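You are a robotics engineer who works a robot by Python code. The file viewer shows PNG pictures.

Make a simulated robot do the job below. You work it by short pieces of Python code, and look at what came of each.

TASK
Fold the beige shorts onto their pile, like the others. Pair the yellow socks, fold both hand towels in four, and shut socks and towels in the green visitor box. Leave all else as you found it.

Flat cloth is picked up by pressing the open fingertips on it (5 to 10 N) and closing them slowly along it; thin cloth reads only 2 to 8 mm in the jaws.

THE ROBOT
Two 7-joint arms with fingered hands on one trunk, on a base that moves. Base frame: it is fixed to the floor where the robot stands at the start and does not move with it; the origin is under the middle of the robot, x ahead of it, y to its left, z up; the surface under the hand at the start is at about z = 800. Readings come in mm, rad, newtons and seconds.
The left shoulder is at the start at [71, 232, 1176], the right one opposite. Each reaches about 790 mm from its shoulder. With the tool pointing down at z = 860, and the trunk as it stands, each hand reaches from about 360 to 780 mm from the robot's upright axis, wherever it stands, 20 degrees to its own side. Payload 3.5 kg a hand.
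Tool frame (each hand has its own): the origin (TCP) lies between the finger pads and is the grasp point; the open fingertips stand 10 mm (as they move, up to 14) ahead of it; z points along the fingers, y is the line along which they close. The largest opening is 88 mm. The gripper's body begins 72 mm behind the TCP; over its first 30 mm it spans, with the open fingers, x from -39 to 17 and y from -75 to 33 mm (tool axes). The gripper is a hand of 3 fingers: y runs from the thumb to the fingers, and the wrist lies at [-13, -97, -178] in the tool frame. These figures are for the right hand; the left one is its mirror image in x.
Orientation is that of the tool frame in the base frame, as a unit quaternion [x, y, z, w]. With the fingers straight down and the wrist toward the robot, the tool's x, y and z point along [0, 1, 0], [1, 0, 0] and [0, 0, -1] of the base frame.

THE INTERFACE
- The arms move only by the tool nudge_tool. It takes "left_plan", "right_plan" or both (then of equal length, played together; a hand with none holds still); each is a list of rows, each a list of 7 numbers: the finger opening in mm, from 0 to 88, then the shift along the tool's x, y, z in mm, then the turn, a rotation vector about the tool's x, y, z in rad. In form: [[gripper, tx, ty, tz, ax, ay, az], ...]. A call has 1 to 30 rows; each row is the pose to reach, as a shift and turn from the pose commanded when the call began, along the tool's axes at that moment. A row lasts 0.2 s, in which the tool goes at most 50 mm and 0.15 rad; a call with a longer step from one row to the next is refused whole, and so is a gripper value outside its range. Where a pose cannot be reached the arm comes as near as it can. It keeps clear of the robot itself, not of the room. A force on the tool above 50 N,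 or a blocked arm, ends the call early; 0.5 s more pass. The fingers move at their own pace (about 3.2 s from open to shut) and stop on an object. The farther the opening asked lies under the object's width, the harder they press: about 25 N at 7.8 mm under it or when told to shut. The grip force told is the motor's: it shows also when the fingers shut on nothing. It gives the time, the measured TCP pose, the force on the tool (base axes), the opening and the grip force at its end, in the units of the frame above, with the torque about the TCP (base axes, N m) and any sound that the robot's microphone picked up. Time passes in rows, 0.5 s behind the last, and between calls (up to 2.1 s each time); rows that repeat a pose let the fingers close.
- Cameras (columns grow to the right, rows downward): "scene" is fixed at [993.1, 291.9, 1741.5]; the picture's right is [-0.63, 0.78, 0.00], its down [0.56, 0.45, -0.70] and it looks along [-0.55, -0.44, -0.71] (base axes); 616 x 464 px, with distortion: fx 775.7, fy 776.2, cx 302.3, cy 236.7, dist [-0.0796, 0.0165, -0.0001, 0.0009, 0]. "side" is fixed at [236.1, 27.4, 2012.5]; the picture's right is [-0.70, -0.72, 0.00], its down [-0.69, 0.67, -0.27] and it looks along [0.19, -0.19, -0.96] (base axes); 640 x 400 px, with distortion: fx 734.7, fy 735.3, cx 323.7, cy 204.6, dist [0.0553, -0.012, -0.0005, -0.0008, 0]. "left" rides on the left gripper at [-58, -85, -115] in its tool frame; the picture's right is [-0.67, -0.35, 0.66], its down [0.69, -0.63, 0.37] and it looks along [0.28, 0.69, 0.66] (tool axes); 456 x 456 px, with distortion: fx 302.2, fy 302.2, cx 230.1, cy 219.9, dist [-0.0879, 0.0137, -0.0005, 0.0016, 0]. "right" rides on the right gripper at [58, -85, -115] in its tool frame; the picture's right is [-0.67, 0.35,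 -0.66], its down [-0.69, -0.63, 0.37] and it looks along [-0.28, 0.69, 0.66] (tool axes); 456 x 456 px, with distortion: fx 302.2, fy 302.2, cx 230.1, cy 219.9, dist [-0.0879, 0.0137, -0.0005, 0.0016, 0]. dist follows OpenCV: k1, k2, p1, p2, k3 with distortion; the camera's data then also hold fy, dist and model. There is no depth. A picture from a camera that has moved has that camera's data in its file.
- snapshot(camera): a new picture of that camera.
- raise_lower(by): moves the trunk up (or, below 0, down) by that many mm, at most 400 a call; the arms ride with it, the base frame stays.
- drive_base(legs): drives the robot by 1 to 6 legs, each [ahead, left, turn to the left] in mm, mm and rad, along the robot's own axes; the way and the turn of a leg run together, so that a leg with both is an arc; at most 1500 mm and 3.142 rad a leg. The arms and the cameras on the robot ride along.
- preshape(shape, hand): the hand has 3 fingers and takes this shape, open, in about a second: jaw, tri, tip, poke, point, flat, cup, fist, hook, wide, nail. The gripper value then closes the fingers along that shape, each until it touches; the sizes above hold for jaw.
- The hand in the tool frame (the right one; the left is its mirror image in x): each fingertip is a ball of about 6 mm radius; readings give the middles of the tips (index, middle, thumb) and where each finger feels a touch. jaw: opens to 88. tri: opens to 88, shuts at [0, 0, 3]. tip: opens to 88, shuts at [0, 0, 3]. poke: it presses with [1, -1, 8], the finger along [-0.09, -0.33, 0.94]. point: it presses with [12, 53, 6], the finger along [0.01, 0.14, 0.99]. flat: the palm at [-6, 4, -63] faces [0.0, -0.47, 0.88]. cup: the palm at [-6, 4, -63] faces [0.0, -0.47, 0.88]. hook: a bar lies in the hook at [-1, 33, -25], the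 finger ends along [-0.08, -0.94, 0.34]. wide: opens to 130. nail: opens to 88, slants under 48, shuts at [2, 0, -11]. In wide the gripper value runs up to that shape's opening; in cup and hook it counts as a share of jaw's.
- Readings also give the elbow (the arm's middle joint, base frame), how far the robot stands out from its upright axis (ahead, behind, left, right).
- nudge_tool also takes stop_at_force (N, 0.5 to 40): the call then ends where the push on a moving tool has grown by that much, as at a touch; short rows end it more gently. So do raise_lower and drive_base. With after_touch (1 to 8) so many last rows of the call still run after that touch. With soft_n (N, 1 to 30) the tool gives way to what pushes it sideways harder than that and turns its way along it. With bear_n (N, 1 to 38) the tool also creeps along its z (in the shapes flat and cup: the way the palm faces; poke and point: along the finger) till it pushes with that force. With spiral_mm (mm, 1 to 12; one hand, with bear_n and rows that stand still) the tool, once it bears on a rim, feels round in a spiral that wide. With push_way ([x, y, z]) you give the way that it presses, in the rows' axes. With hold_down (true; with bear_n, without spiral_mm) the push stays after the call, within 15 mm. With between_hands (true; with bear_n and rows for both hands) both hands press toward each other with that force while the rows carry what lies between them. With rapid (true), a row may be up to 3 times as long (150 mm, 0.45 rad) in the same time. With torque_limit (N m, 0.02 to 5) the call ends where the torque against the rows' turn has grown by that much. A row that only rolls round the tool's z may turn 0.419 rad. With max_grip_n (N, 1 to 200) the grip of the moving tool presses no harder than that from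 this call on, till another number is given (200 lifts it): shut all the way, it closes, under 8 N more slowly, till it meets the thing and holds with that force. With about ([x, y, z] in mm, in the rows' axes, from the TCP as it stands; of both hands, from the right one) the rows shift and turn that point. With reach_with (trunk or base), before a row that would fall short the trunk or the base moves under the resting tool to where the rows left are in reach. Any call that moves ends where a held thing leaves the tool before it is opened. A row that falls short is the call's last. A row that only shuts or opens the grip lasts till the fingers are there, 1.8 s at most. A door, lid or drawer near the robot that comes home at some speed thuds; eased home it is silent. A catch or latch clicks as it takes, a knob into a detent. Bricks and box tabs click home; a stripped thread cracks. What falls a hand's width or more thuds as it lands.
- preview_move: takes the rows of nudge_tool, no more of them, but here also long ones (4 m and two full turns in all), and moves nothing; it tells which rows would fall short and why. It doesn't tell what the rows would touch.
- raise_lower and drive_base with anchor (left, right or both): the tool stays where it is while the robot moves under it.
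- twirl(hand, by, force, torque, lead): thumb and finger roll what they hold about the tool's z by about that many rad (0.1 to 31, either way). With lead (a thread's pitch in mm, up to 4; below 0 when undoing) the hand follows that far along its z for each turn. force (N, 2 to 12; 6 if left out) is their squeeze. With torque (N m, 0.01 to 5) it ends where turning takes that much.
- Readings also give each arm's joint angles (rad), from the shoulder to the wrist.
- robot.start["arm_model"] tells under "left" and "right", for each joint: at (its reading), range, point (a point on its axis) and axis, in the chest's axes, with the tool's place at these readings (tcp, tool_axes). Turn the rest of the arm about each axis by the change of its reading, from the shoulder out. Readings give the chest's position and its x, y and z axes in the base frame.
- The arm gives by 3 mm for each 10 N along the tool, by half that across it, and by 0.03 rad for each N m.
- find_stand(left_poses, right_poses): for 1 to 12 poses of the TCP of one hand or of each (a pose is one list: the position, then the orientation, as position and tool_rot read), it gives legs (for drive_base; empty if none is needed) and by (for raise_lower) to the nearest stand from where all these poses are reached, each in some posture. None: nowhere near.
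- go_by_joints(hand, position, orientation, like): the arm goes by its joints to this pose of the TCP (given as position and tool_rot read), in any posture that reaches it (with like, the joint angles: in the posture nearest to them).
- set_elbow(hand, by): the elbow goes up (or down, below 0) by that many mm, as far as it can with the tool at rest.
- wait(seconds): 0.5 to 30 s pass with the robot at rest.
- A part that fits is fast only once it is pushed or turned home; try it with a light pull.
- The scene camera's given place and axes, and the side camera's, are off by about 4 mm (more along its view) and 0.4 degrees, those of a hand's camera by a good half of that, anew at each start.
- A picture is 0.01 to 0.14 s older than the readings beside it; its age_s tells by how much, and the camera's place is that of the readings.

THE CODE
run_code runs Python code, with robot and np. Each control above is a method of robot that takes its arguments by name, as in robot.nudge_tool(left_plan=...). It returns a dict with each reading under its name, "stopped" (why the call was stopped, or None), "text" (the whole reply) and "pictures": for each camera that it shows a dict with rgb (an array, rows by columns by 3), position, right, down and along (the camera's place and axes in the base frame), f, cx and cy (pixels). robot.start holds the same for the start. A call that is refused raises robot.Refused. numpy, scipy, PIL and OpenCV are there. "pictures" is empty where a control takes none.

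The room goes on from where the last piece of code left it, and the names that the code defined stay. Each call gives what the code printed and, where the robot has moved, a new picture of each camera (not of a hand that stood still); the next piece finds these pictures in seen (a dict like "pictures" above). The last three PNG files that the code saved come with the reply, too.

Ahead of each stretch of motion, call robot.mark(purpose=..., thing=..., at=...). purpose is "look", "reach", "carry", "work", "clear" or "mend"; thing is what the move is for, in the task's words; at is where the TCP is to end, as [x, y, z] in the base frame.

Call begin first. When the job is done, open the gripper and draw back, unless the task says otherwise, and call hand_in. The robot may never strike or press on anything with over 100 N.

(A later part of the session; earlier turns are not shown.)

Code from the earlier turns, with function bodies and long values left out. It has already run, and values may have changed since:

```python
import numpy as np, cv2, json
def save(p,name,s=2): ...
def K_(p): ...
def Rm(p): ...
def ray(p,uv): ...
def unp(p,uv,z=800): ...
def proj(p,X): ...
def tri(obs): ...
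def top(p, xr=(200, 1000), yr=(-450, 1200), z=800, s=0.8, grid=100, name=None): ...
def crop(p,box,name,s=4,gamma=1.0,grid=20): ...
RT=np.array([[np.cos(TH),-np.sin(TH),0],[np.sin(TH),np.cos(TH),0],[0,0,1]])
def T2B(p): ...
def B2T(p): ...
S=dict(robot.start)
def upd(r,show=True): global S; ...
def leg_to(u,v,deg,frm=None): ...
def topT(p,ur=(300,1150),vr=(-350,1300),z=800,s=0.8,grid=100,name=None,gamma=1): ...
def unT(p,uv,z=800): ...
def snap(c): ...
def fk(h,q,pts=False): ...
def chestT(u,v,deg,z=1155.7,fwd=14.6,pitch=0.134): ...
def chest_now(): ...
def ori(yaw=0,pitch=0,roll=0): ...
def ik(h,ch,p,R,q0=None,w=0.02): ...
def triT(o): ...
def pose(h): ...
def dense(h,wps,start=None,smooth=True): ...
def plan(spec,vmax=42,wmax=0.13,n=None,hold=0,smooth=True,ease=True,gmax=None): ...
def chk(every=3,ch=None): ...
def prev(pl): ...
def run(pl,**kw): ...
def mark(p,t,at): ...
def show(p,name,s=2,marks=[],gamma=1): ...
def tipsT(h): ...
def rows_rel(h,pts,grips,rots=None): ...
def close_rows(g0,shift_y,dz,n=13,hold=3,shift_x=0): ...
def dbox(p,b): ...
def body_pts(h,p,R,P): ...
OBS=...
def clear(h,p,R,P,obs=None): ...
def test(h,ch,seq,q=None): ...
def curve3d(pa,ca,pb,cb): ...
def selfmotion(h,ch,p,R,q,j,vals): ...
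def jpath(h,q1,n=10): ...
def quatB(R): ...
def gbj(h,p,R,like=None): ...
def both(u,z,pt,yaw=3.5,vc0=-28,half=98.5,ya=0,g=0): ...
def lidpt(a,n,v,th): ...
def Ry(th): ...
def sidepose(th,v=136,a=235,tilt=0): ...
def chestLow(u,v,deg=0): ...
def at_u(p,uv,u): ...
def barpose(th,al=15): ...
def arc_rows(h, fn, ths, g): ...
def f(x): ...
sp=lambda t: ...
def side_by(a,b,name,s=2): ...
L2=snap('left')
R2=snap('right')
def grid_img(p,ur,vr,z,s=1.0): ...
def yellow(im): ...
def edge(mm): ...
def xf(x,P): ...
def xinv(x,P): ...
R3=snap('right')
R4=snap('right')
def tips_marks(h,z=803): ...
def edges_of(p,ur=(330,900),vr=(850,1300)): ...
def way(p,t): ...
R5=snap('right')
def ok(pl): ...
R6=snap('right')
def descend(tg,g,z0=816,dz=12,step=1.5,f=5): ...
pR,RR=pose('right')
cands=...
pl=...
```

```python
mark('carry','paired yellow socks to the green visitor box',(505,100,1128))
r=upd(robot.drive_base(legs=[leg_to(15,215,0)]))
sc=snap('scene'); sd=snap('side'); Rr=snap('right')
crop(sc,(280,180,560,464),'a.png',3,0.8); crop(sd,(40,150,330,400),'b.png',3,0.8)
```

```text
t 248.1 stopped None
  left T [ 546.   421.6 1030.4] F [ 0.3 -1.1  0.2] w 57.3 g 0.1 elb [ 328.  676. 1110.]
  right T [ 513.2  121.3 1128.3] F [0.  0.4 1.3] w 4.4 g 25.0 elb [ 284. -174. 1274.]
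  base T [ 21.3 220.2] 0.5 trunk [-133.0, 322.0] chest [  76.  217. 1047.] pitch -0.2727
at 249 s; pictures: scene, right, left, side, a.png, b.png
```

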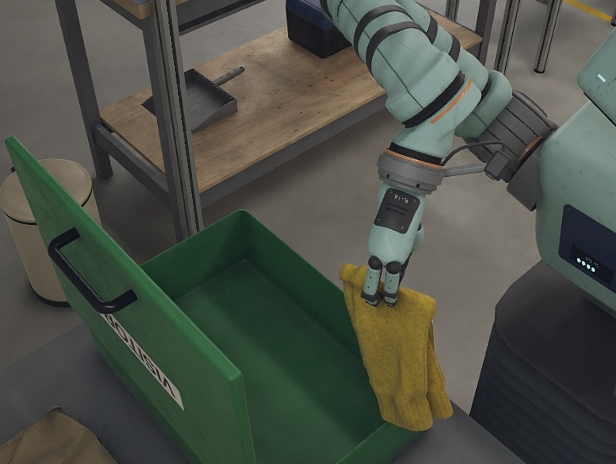

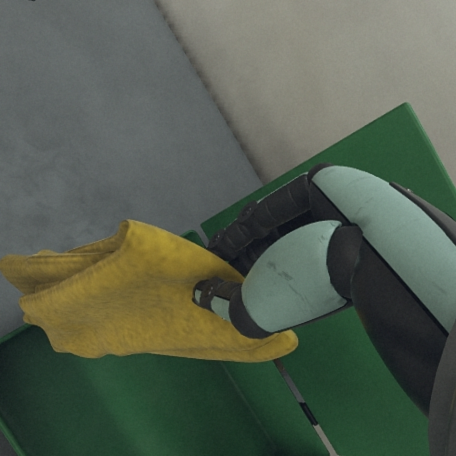

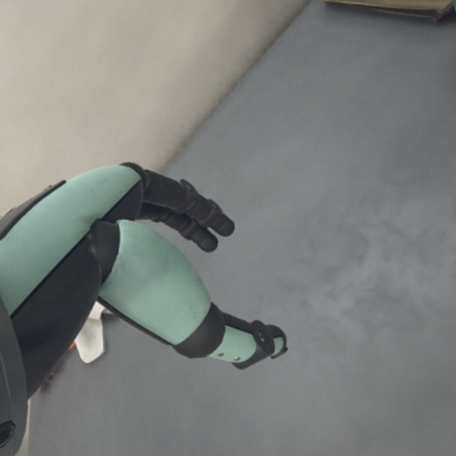

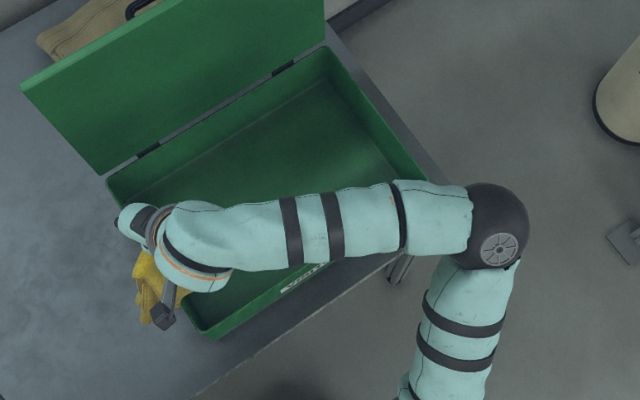

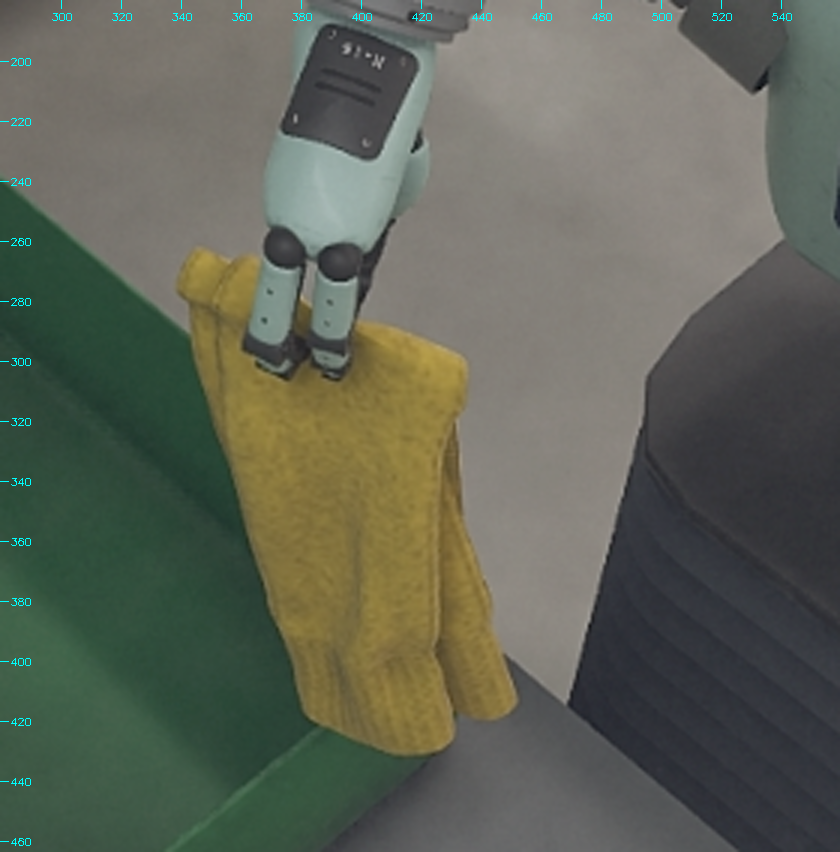

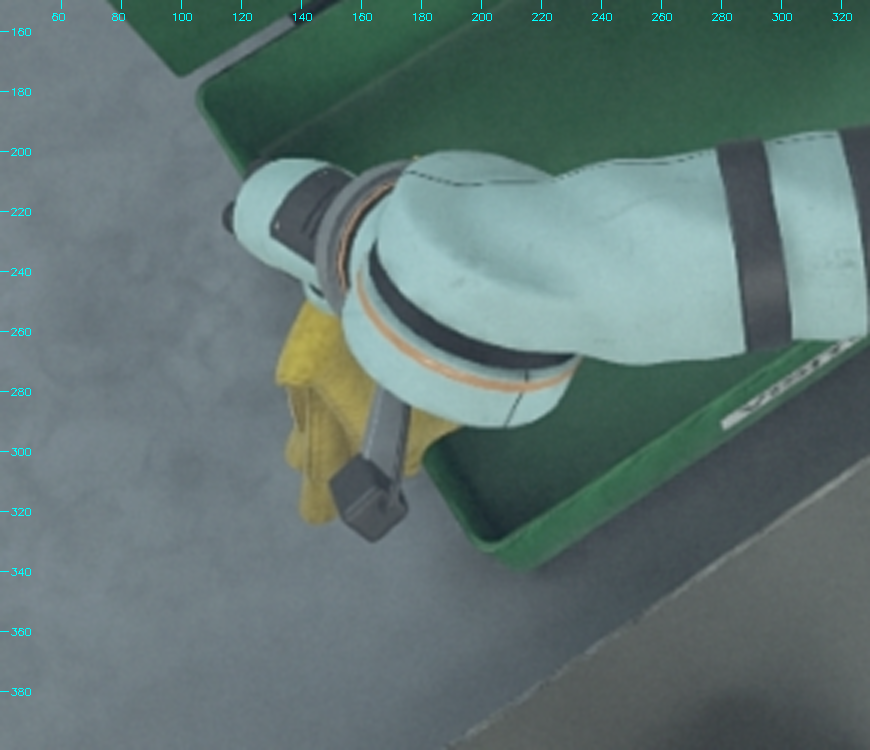

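```python
print(triT([(sc,(449,416)),(sd,(146,323))]), triT([(sc,(449,416)),(sd,(146,323)),(Rr,(2,265))]))
print(triT([(sc,(428,427)),(sd,(137,305))]))
print(triT([(sc,(434,304)),(sd,(132,275)),(Rr,(127,221))]))
print(triT([(sc,(342,270)),(Rr,(297,340))]))
print([unT(sc,(382,417),z).round() for z in (940,960,980)],[unT(sd,(176,309),z).round() for z in (940,960,980)],[unT(Rr,(55,350),z).round() for z in (940,960,980)])
print('box floor corners',unT(sd,(128,200),803).round(),unT(sd,(324,80),803).round())
```

```text
(array([474.9, 206.8, 945.7]), [1.8, 1.8]) (array([473.8, 206.6, 944.2]), [2.0, 2.1, 1.6])
(array([504.8, 202.6, 948.2]), [3.6, 3.6])
(array([ 489.9,  167. , 1127. ]), [2.4, 2.7, 2.6])
(array([ 532.9,   69.8, 1135.7]), [2.8, 2.8])
[array([533., 151., 940.]), array([543., 159., 960.]), array([553., 167., 980.])] [array([468., 163., 940.]), array([464., 161., 960.]), array([459., 160., 980.])] [array([475., 121., 940.]), array([471., 122., 960.]), array([466., 124., 980.])]
box floor corners [704. 147. 803.] [ 701. -256.  803.]
at 249 s; pictures: none, as the robot has not moved
```

```python
pl=plan({'right':[((484,42,1122),ori(18),0),((479,38,1050),ori(18),0),((480,39,992),ori(18),0),((525,54,935),ori(18,-3),0),((582,73,872),ori(18,-8),0),((628,88,826),ori(18,-10),0)]},vmax=24)
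if ok(pl):
    mark('carry','paired yellow socks into the green visitor box',(628,88,826))
    r=run(pl); print(S['right_joint angles'])
```

```text
rows 22 every row is in reach
t 253.6 stopped None
  left T [ 545.9  422.2 1030.4] F [ 0.4 -1.3  0.1] w 57.3 g 0.0 elb [ 328.  676. 1111.]
  right T [627.8  88.4 826.4] F [-1.5 -0.7  1.3] w 4.3 g 24.7 elb [ 398. -146. 1136.]
  base T [ 21.3 220.3] 0.5 trunk [-133.0, 322.0] chest [  76.  218. 1048.] pitch -0.2724
   ["right joints allow a turn about the tool's z of: [2.269, -0.175]"]
[2.004, 0.99, -1.862, 1.665, -1.939, 0.93, -2.485]
at 254 s; pictures: scene, right, side
```

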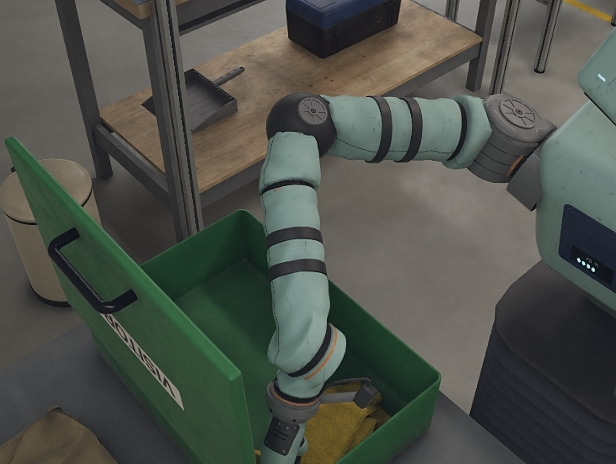

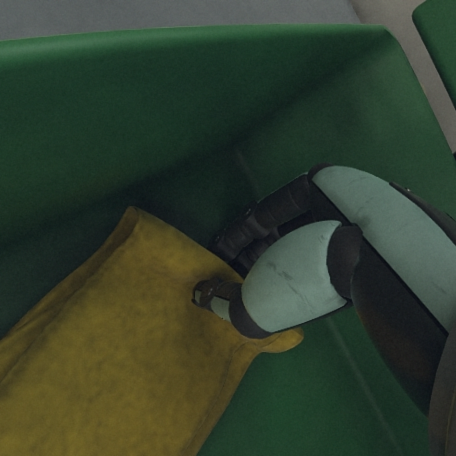

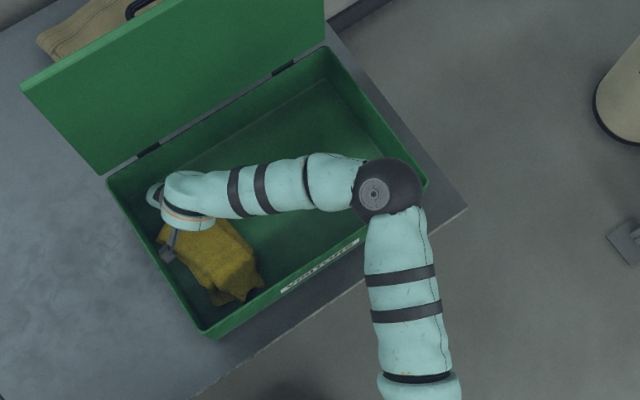

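```python
pR,RR=pose('right')
pl=plan({'right':[(pR+[0,0,1],RR,36),(pR+[-2,-1,30],RR,44),((600,75,940),ori(10,-3),55),((545,50,1050),ori(0,0),60)]},vmax=40,gmax=7)
if ok(pl):
    mark('clear','paired yellow socks',(545,50,1050))
    r=run(pl); print(S['right_joint angles'])
    sd=snap('side'); sc=snap('scene'); crop(sd,(90,170,330,350),'a.png',4,0.7); crop(sc,(230,330,460,464),'b.png',4,0.7)
```

```text
rows 14 every row is in reach
t 258.0 stopped None
  left T [ 546.2  422.1 1030. ] F [ 0.3 -1.3 -0.2] w 57.3 g 0.1 elb [ 328.  676. 1111.]
  right T [ 544.2   49.7 1049. ] F [-0.5 -0.8  1.1] w 59.2 g 0.0 elb [ 289. -208. 1239.]
  base T [ 21.3 220.3] 0.5 trunk [-133.0, 322.0] chest [  75.  218. 1048.] pitch -0.2712
   ["right joints allow a turn about the tool's z of: [5.411, -0.524]"]
[2.536, 1.356, -1.826, 2.063, -1.984, 1.422, -2.316]
at 258 s; pictures: scene, right, side, a.png, b.png
```

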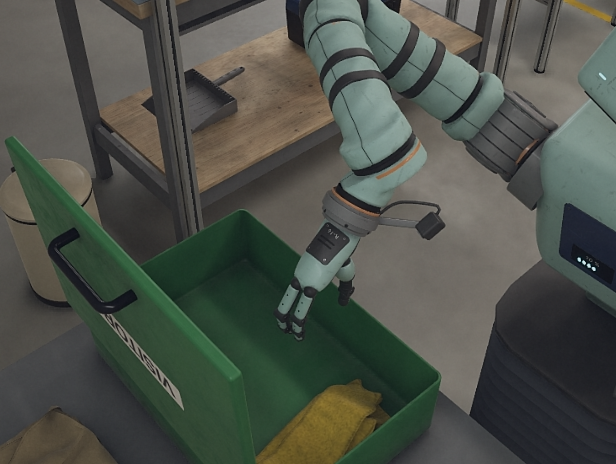

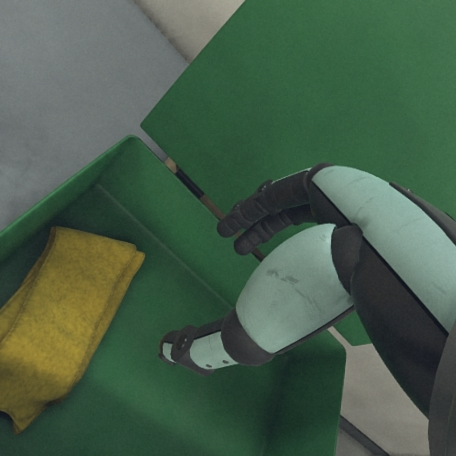

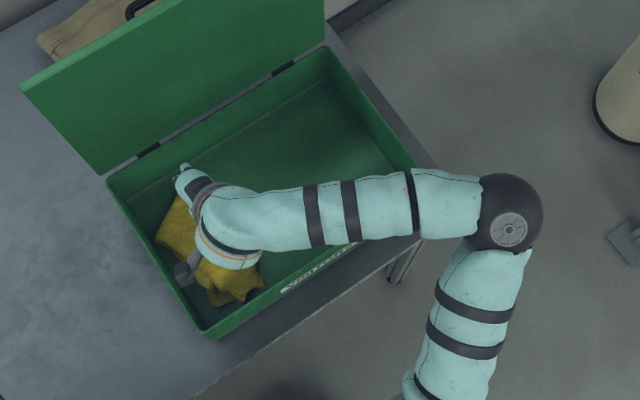

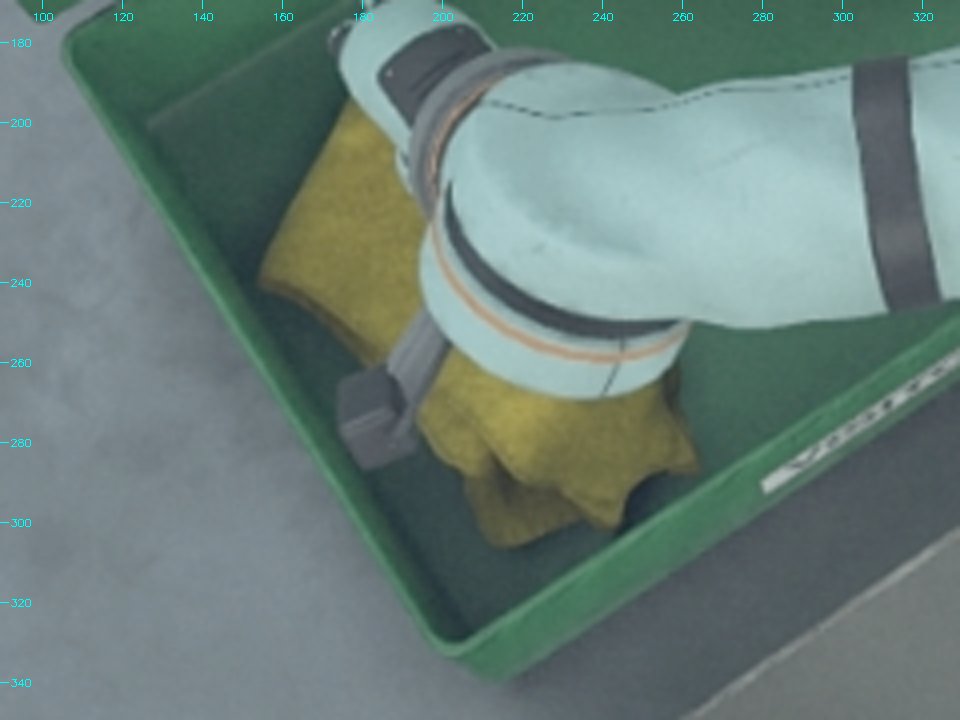

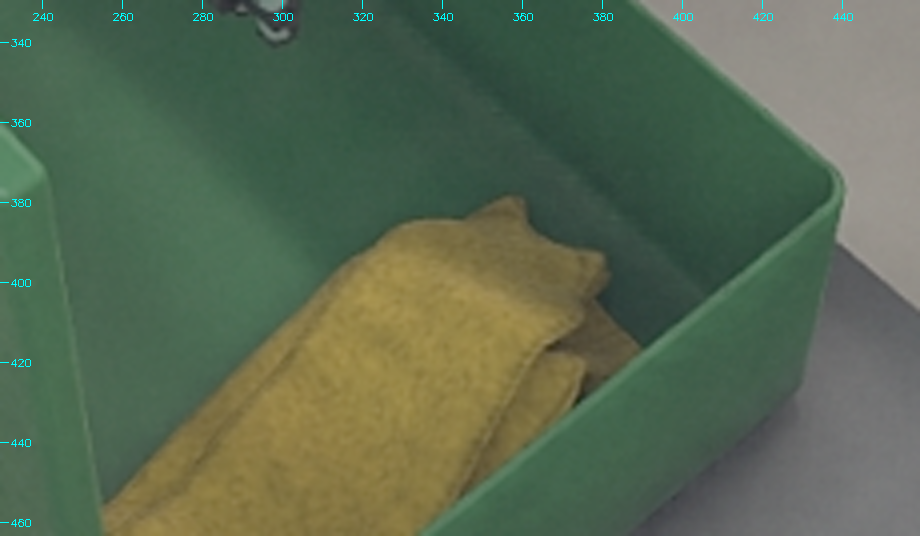

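```python
print('A',triT([(R2,(146.5,101)),(R3,(176.5,182)),(R4,(299,167)),(L2,(355,78))]),triT([(R2,(146.5,101)),(R3,(176.5,182)),(R4,(299,167))]))
print('B',triT([(R2,(201,117)),(R3,(233,194.5)),(L2,(367,15))]),triT([(R2,(201,117)),(R3,(233,194.5)),(R5,(394,151))]))
print('C',triT([(R2,(200.5,57)),(R3,(229.5,124)),(R4,(347,76)),(L2,(286.5,35))]))
print('B2',triT([(R2,(217,95)),(R3,(249.5,170)),(R4,(394,142))]))
print('D',triT([(R2,(191,50)),(R3,(218,111)),(L2,(272,55))]))
print('notch',triT([(R2,(169.5,88)),(R3,(198.5,161)),(R4,(311,130))]))
crop(R5,(300,45,420,160),'a.png',8,0.8)
pl_=snap('left'); crop(pl_,(55,290,130,375),'b.png',9,0.8)
show(R6,'c.png',2)
```

```text
A (array([799.6, 920. , 808.8]), [0.9, 1.9, 1.3, 3.6]) (array([798.8, 920.3, 807.9]), [0.6, 1.0, 0.6])
B (array([855.6, 832.1, 841.3]), [2.1, 1.8, 3.9]) (array([855.4, 831.8, 838.9]), [0.1, 0.3, 0.4])
C (array([976.1, 931.4, 860.4]), [1.3, 2.2, 1.7, 4.9])
B2 (array([902.7, 844.7, 872.9]), [1.5, 1.4, 2.9])
D (array([1020.5,  967.9,  831.1]), [2.3, 1.4, 3.4])
notch (array([883.4, 920.9, 808. ]), [0.5, 1.4, 1.8])
at 258 s; pictures: a.png, b.png, c.png
```

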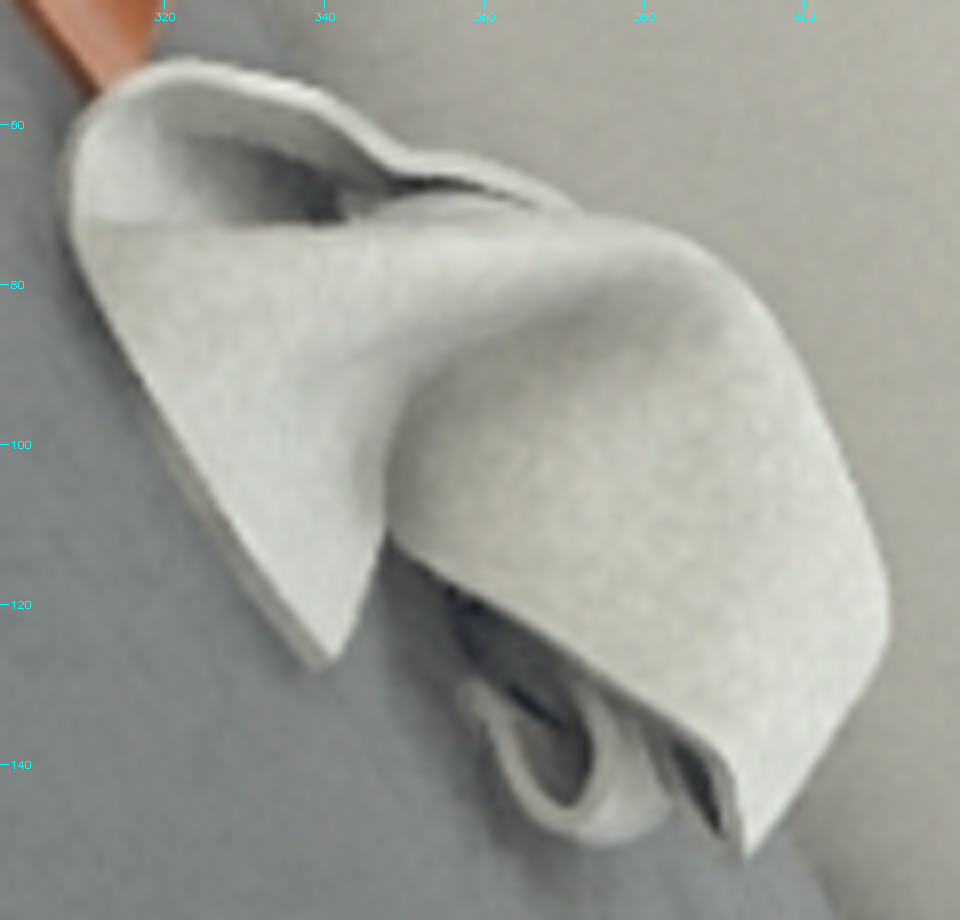

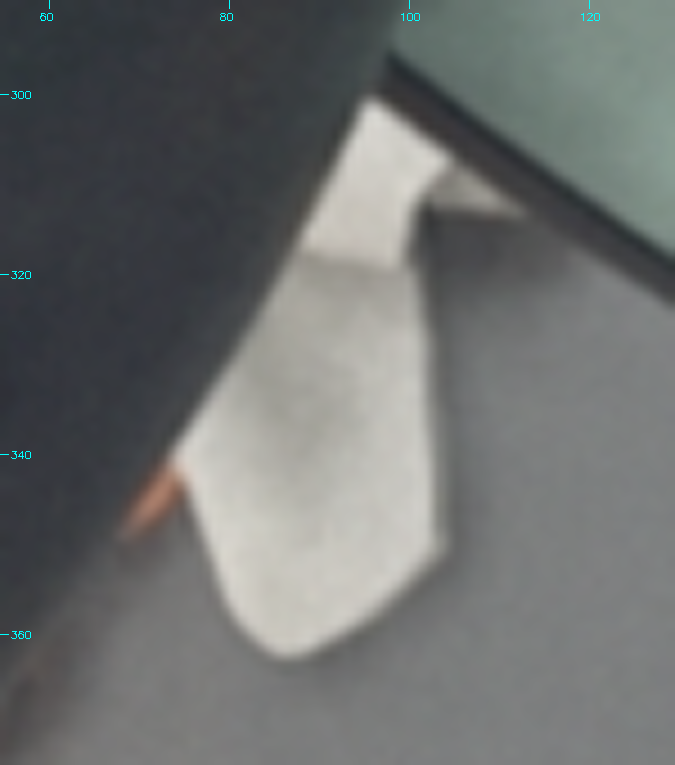

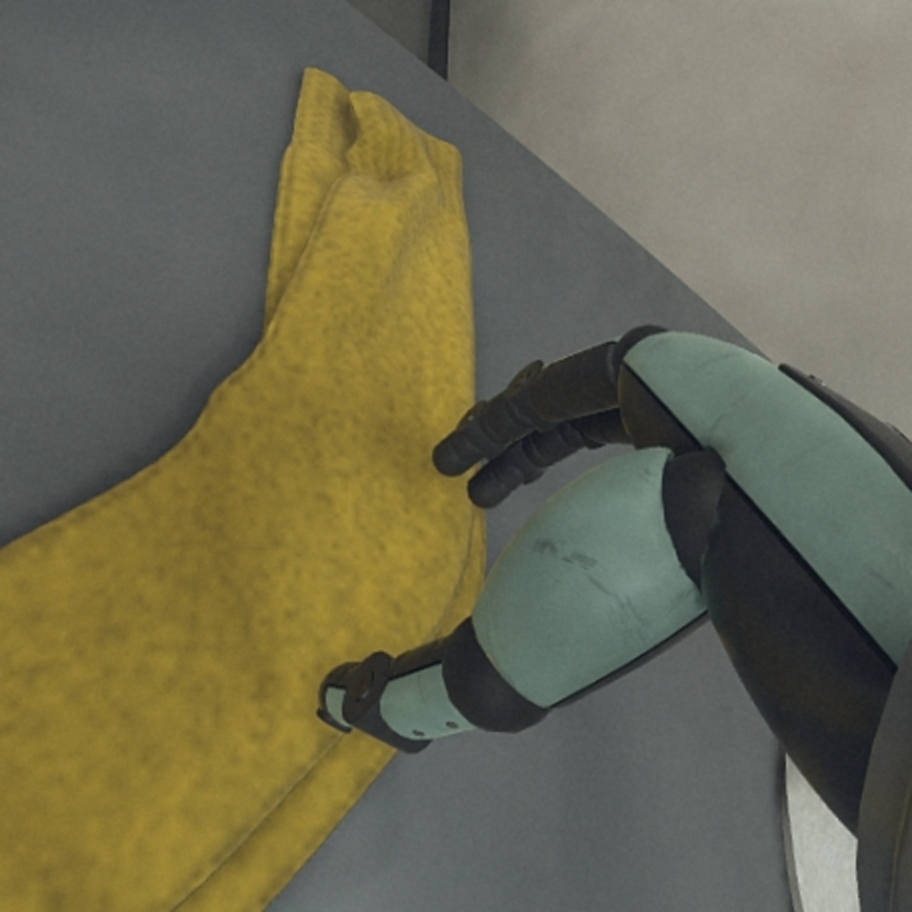

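```python
mark('reach','white hand towel (near corner)',(834,943,835))
r=upd(robot.drive_base(legs=[leg_to(100,990,0)]))
L7=snap('left'); R7=snap('right')
crop(R7,(90,60,290,260),'a.png',5,0.9); show(L7,'b.png',2)
pR,RR=pose('right'); pL,RL=pose('left')
pl=plan({'right':[((800,925,915),ori(0),46),((834,943,835),ori(0),46)]})
ok(pl); chk(3)
```

```text
t 262.3 stopped None
  left T [ 643.9 1158.6 1030.4] F [ 0.2  0.1 -0.5] w 57.3 g 0.0 elb [ 435. 1421. 1111.]
  right T [ 629.   786.2 1048.8] F [-1.3  0.8 -0.8] w 59.2 g 0.0 elb [ 365.  539. 1239.]
  base T [110.6 973.4] -1.8 trunk [-134.0, 321.0] chest [ 166.  970. 1048.] pitch -0.2713
rows 11 every row is in reach
right 0 [ 637.  794. 1046.] err 0.0 [ 2.51  1.32 -1.83  2.03 -1.99  1.4  -2.31] el [ 376.  547. 1239.] wr [ 539.  783. 1224.]
right 3 [ 719.  865. 1004.] err 0.0 [ 2.35  0.97 -1.8   1.69 -2.    1.28 -2.25] el [ 451.  626. 1223.] wr [ 621.  853. 1181.]
right 6 [787. 917. 933.] err 0.0 [ 2.17  0.68 -1.79  1.31 -2.01  1.17 -2.28] el [ 500.  696. 1167.] wr [ 690.  904. 1111.]
right 9 [831. 942. 845.] err 0.0 [ 1.97  0.44 -1.79  0.94 -2.01  1.04 -2.34] el [ 521.  750. 1093.] wr [ 734.  929. 1023.]
right 10 [834. 943. 835.] err 0.0 [ 1.95  0.42 -1.79  0.9  -2.01  1.02 -2.35] el [ 521.  755. 1085.] wr [ 737.  930. 1013.]
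at 262 s; pictures: scene, right, left, side, a.png, b.png
```

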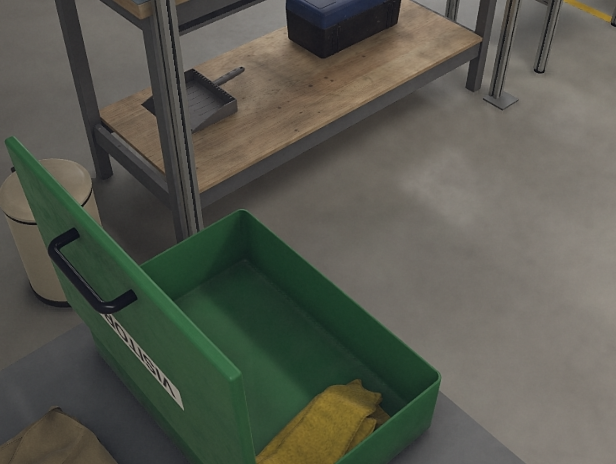

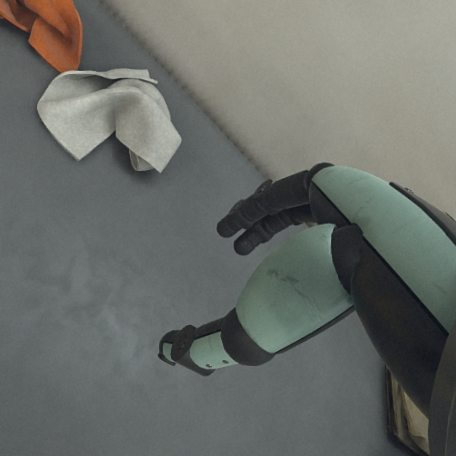

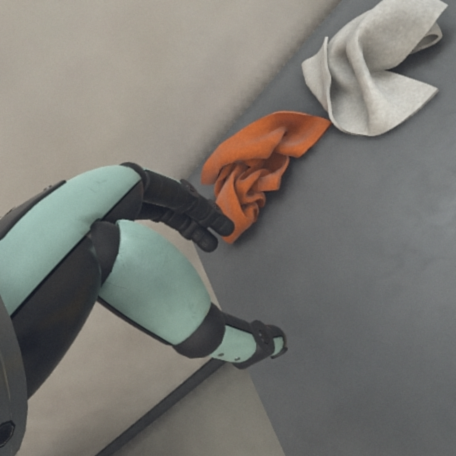

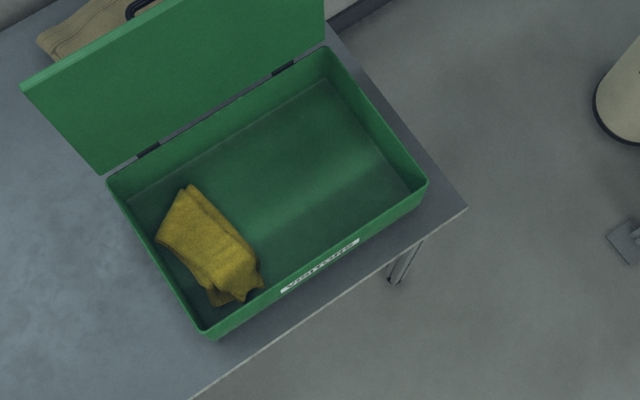

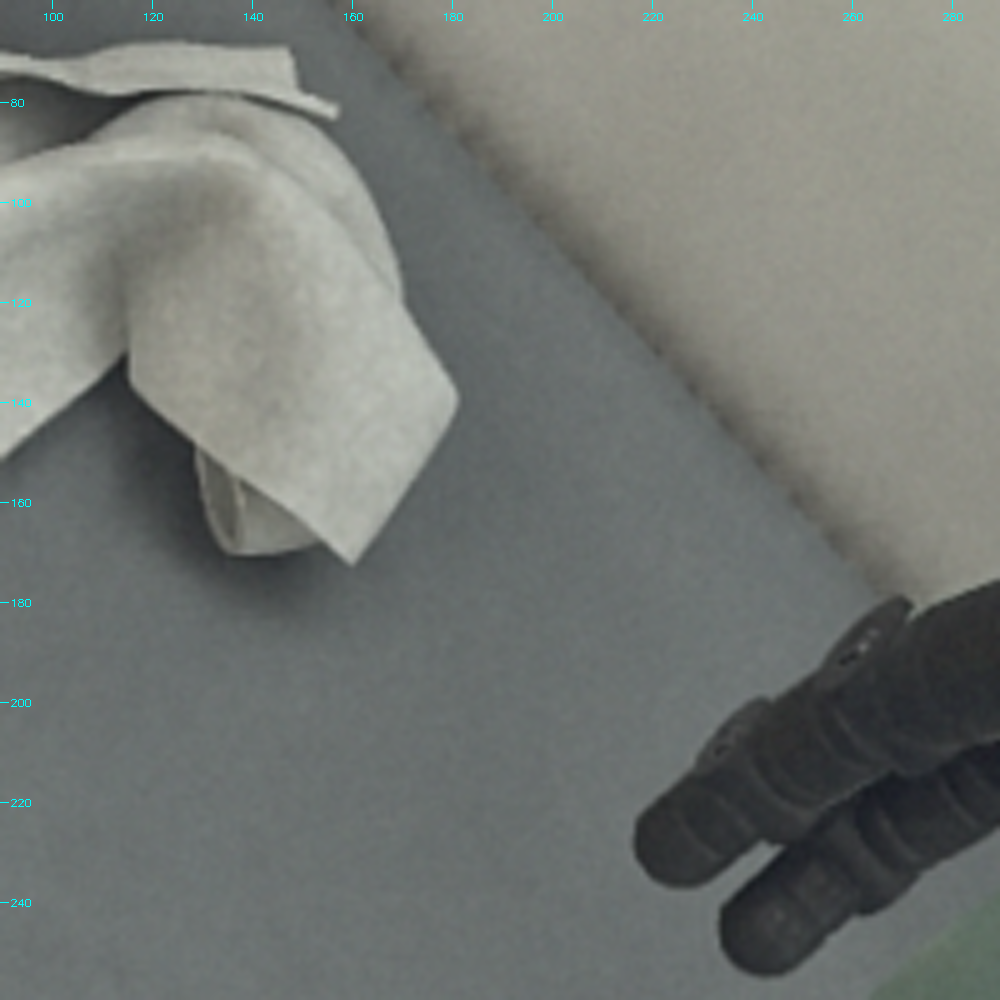

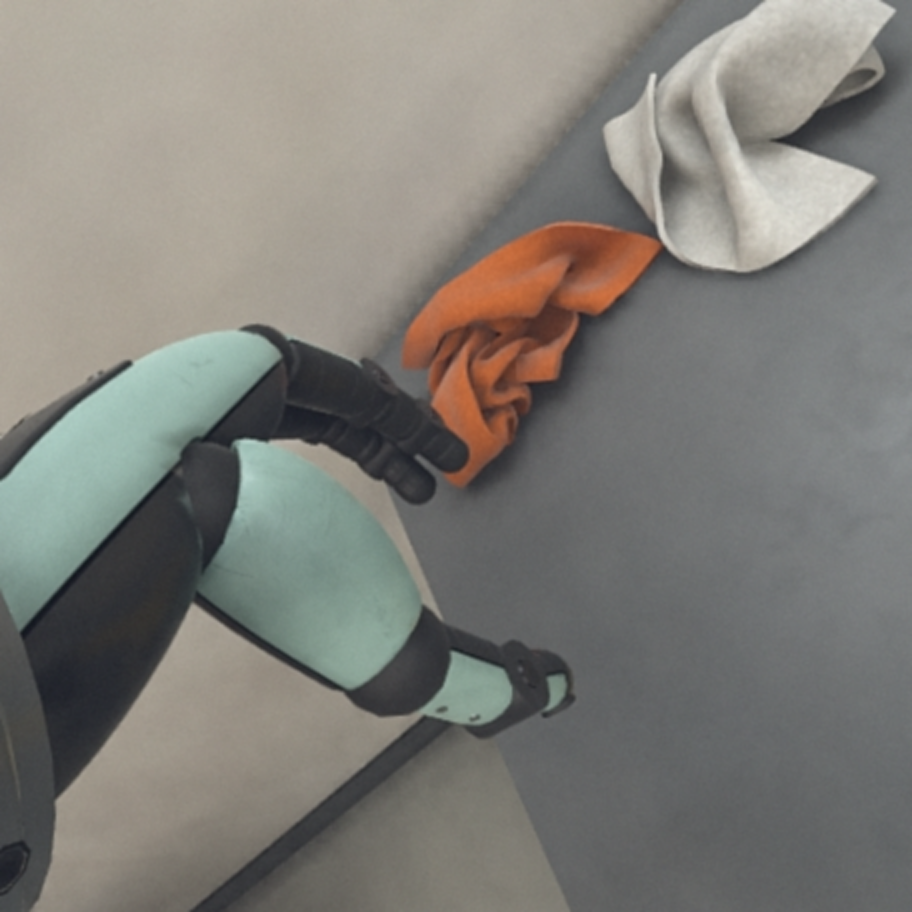

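```python
print(unT(R7,(79,160),806),unT(L7,(438,90),806))
pl=plan({'right':[((797,925,915),ori(0),46),((830,944,830),ori(0),46)]})
if ok(pl):
    r=run(pl); R8=snap('right'); show(R8,'r.png',2,tips_marks('right',805))
```

```text
[800.52031303 918.51854611 806.        ] [806.3822498  916.42182903 806.        ]
rows 11 every row is in reach
t 264.8 stopped None
  left T [ 643.7 1159.9 1030.3] F [ 0.3  0.1 -0.8] w 57.3 g 0.1 elb [ 434. 1421. 1112.]
  right T [829.8 946.6 830. ] F [-0.3 -0.5  1.8] w 46.7 g 0.1 elb [ 520.  751. 1088.]
  base T [110.6 973.1] -1.8 trunk [-134.0, 321.0] chest [ 167.  972. 1048.] pitch -0.2719
   ["right joints allow a turn about the tool's z of: [0.698, -0.349]"]
at 265 s; pictures: scene, right, side, r.png
```

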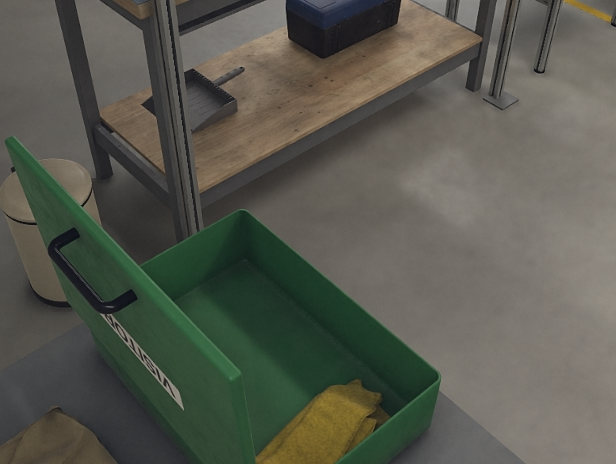

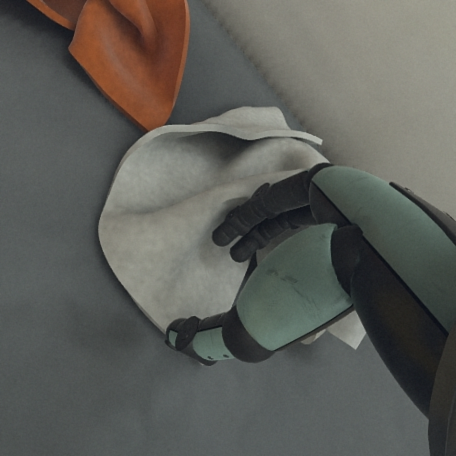

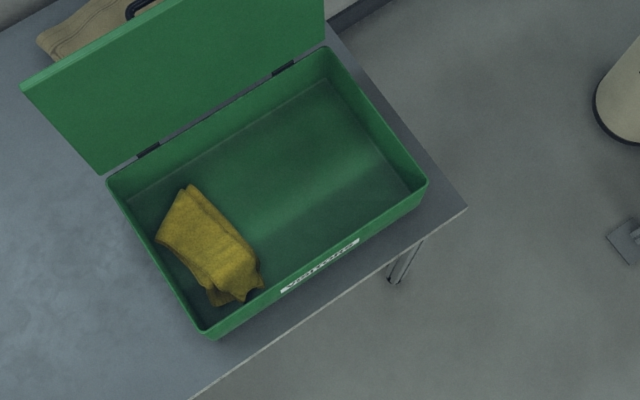

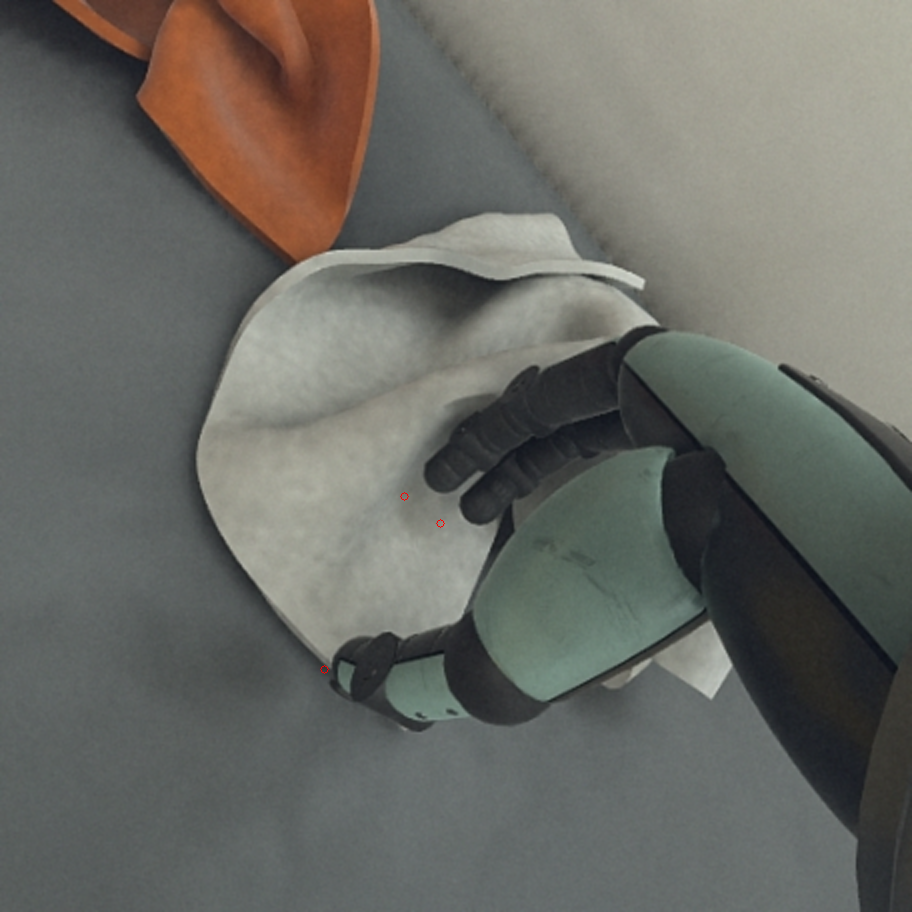

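```python
mark('work','white hand towel (pinch the corner)',(834,942,812))
r=descend({'right':(834,942)},46,z0=819,dz=14)
if r['stopped'] and pose('right')[0][2]<816.5:
    r=run({'right_plan':close_rows(46,0,1.8,n=10)}); print(S['right_fingertips'])
    L8=snap('left'); show(L8,'l.png',2)
```

```text
t 267.6 stopped stopped in row 11 (right hand): the force on the tool changed by as much as was asked; the commanded pose now lies on the row's line, as far along as the tool got
  left T [ 643.6 1159.9 1030.2] F [ 0.  -0.2 -0.6] w 57.3 g 0.0 elb [ 435. 1421. 1111.]
  right T [834.8 941.  812.9] F [ 0.2 -0.2  3.7] w 46.0 g 0.0 elb [ 520.  753. 1075.]
  base T [110.6 973.1] -1.8 trunk [-134.0, 321.0] chest [ 167.  972. 1048.] pitch -0.2715
   ["right joints allow a turn about the tool's z of: [0.524, -0.349]", "stopped in row 11 (right hand): the force on the tool changed by as much as was asked; the commanded pose now lies on the row's line, as far along as the tool got"]
t 271.1 stopped None
  left T [ 643.3 1159.5 1030.4] F [ 0.2  0.  -0.7] w 57.3 g 0.1 elb [ 435. 1421. 1111.]
  right T [834.6 941.1 812.4] F [-1.2 -0.5  6.5] w 8.6 g 25.4 elb [ 520.  753. 1075.]
  base T [110.6 973.1] -1.8 trunk [-134.0, 321.0] chest [ 166.  972. 1048.] pitch -0.271
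   ['left_mean force: [-0.02, -0.18, -0.57]', 'right_mean force: [-0.44, 0.9, 5.56]', "right joints allow a turn about the tool's z of: [0.524, -0.349]"]
[[7.1, 8.7, 2.3], [-9.4, 12.2, 2.7], [-0.4, -4.1, -0.2]]
at 271 s; pictures: scene, right, side, l.png
```

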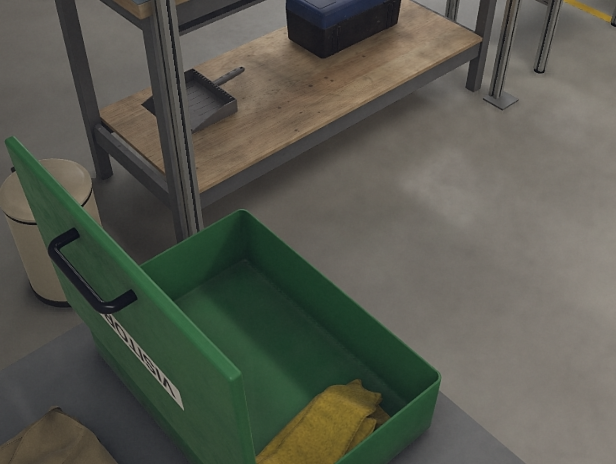

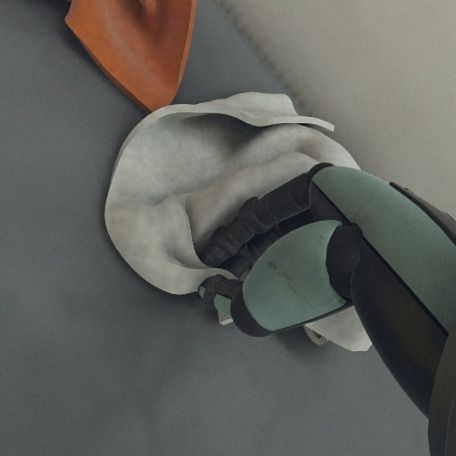

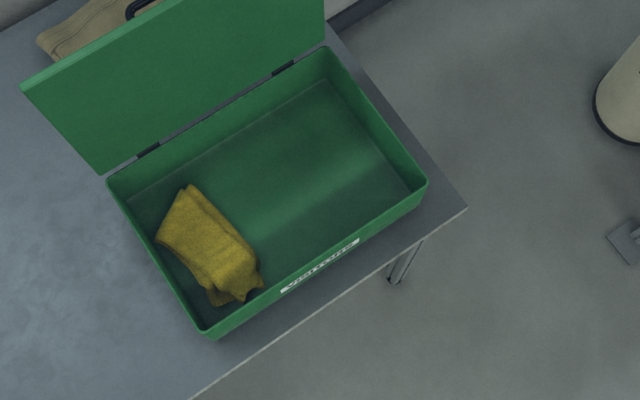

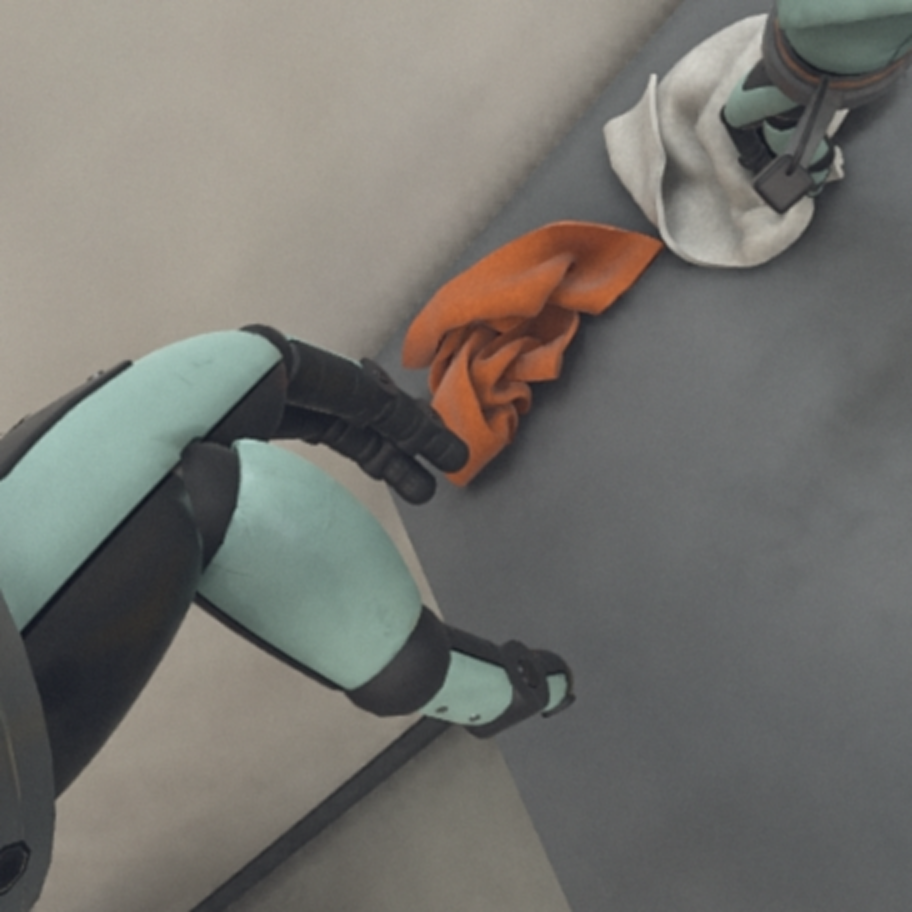

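```python
def simcam(h,p,R,ref=None):
    ref=ref or (L7 if h=='left' else R7)
    s=-1 if h=='left' else 1
    q=dict(ref); Rb=RT@R
    q['position']=T2B(np.asarray(p,float)+R@np.array([58*s,-85,-115]))
    q['right']=Rb@np.array([-0.67,0.35*s,-0.66*s]); q['down']=Rb@np.array([-0.69*s,-0.63,0.37]); q['along']=Rb@np.array([-0.28*s,0.69,0.66])
    return q
def simview(h,p,R,pts): 
    q=simcam(h,p,R); return [proj(q,T2B(x))[0].round().tolist() for x in pts]
pts=[(680,820,1130),(700,880,860),(720,850,950),(850,880,820)]
for p,o in [((620,1090,960),(-30,0,-50)),((620,1090,960),(-45,0,-50)),((620,1090,960),(-50,10,-30)),((620,1090,980),(-70,15,0)),((600,1090,940),(-30,10,-70)),((600,1090,940),(-45,20,-45))]:
    print(p,o,simview('left',p,ori(*o),pts)); test('left',chest_now(),[(p,ori(*o))])
test('right',chest_now(),[((680,820,1130),ori(0)),((680,820,1130),ori(0,20))])
```

```text
(620, 1090, 960) (-30, 0, -50) [[399.0, -67.0], [284.0, 198.0], [298.0, 120.0], [198.0, 178.0]]
left (620, 1090, 960) err 0.0 0.0 [ 0.89  0.89 -0.13  1.9   2.13 -1.54  1.07] el [ 414. 1402.  905.] wr [ 608. 1263. 1065.] {'table': (69, 'upper1.0')}
(620, 1090, 960) (-45, 0, -50) [[317.0, -76.0], [239.0, 190.0], [242.0, 111.0], [145.0, 182.0]]
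left (620, 1090, 960) err 0.0 0.0 [ 1.    0.84 -0.18  1.7   2.39 -1.76  0.9 ] el [ 440. 1380.  914.] wr [ 654. 1261. 1065.] {'table': (67, 'upper1.0')}
(620, 1090, 960) (-50, 10, -30) [[229.0, -74.0], [260.0, 195.0], [234.0, 121.0], [177.0, 218.0]]
left (620, 1090, 960) err 0.0 0.0 [ 0.98  0.84 -0.13  1.86  2.18 -1.73  0.71] el [ 437. 1382.  912.] wr [ 619. 1247. 1089.] {'table': (66, 'upper1.0')}
(620, 1090, 980) (-70, 15, 0) [[114.0, 18.0], [271.0, 203.0], [212.0, 157.0], [218.0, 262.0]]
left (620, 1090, 980) err 0.0 0.0 [ 1.04  0.82 -0.1   2.    2.08 -1.82  0.41] el [ 449. 1374.  921.] wr [ 584. 1226. 1127.] {}
(600, 1090, 940) (-30, 10, -70) [[357.0, 39.0], [239.0, 235.0], [262.0, 165.0], [154.0, 209.0]]
left (600, 1090, 940) err 0.0 0.0 [ 0.64  0.56  0.12  1.9   2.21 -1.55  0.88] el [ 364. 1348.  811.] wr [ 596. 1290.  971.] {'table': (-35, 'upper1.0')}
(600, 1090, 940) (-45, 20, -45) [[256.0, -4.0], [242.0, 228.0], [230.0, 155.0], [158.0, 242.0]]
left (600, 1090, 940) err 0.0 0.0 [ 0.75  0.62  0.09  1.91  2.2  -1.7   0.64] el [ 393. 1353.  835.] wr [ 603. 1278. 1017.] {'table': (-15, 'upper1.0')}
right (680, 820, 1130) err 0.0 0.0 [ 2.55  1.15 -1.73  1.64 -1.87  1.54 -2.61] el [ 397.  593. 1261.] wr [ 583.  807. 1308.] {}
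right (680, 820, 1130) err 0.0 0.0 [ 2.52  1.27 -1.7   1.97 -2.25  1.4  -2.23] el [ 380.  561. 1249.] wr [ 528.  807. 1264.] {}
at 271 s; pictures: none, as the robot has not moved
```

```python
pR,RR=pose('right'); pL,RL=pose('left')
pl=plan({'right':[(pR+[-15,-12,60],RR,0),((760,870,1010),ori(0,6),0),((690,815,1200),ori(0,15),0)],
         'left':[(pL+[-3,-5,2],ori(-8,1,-1),60),((632,1135,1040),ori(-30,6,-8),60),((625,1110,1050),ori(-58,12,-15),60)]},vmax=32)
print(simview('left',(625,1110,1050),ori(-58,12,-15),[(690,815,1200),(710,880,930),(720,850,1000),(780,850,820)]))
if ok(pl):
    chk(5)
    mark('work','white hand towel (lift it by the corner)',(690,815,1200))
    r=run(pl); L9=snap('left'); R9=snap('right'); show(L9,'l.png',2); show(R9,'r.png',2)
```

```text
[[174.0, -39.0], [267.0, 189.0], [240.0, 139.0], [263.0, 233.0]]
rows 16 every row is in reach
right 0 [833. 940. 820.] err 0.0 [ 1.93  0.42 -1.8   0.91 -2.03  1.   -2.31] el [ 522.  753. 1077.] wr [736. 928. 998.]
right 5 [787. 896. 951.] err 0.0 [ 2.19  0.77 -1.8   1.41 -2.07  1.14 -2.23] el [ 491.  674. 1180.] wr [ 679.  884. 1123.]
right 10 [ 730.  845. 1086.] err 0.0 [ 2.46  1.06 -1.79  1.67 -2.04  1.29 -2.32] el [ 423.  610. 1247.] wr [ 605.  832. 1245.]
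right 15 [ 690.  815. 1200.] err 0.0 [ 2.67  1.19 -1.76  1.66 -1.97  1.44 -2.53] el [ 371.  588. 1279.] wr [ 550.  802. 1347.]
left 0 [ 643. 1159. 1031.] err 0.0 [ 1.66  1.3  -0.79  2.07  1.98 -1.99  1.76] el [ 438. 1421. 1107.] wr [ 546. 1175. 1208.]
left 5 [ 635. 1144. 1037.] err 0.0 [ 1.45  1.31 -0.55  2.07  1.97 -1.74  1.33] el [ 426. 1436. 1077.] wr [ 545. 1209. 1206.]
left 10 [ 629. 1125. 1044.] err 0.0 [ 1.3   1.23 -0.36  1.97  2.13 -1.61  0.86] el [ 432. 1433. 1040.] wr [ 570. 1239. 1201.]
left 15 [ 625. 1110. 1050.] err 0.0 [ 1.28  1.11 -0.3   1.82  2.34 -1.67  0.56] el [ 449. 1414. 1017.] wr [ 606. 1251. 1195.]
t 274.7 stopped None
  left T [ 625.3 1110.2 1050. ] F [ 0.5  0.5 -1.5] w 57.3 g 0.0 elb [ 444. 1417. 1022.]
  right T [ 691.2  812.8 1198. ] F [-0.2  1.8  0.1] w 7.3 g 25.4 elb [ 369.  584. 1278.]
  base T [110.6 973.1] -1.8 trunk [-134.0, 321.0] chest [ 166.  971. 1049.] pitch -0.2709
   ["left joints allow a turn about the tool's z of: [0.698, -2.443]", "right joints allow a turn about the tool's z of: [1.92, -0.349]"]
at 275 s; pictures: scene, right, left, side, l.png, r.png
```

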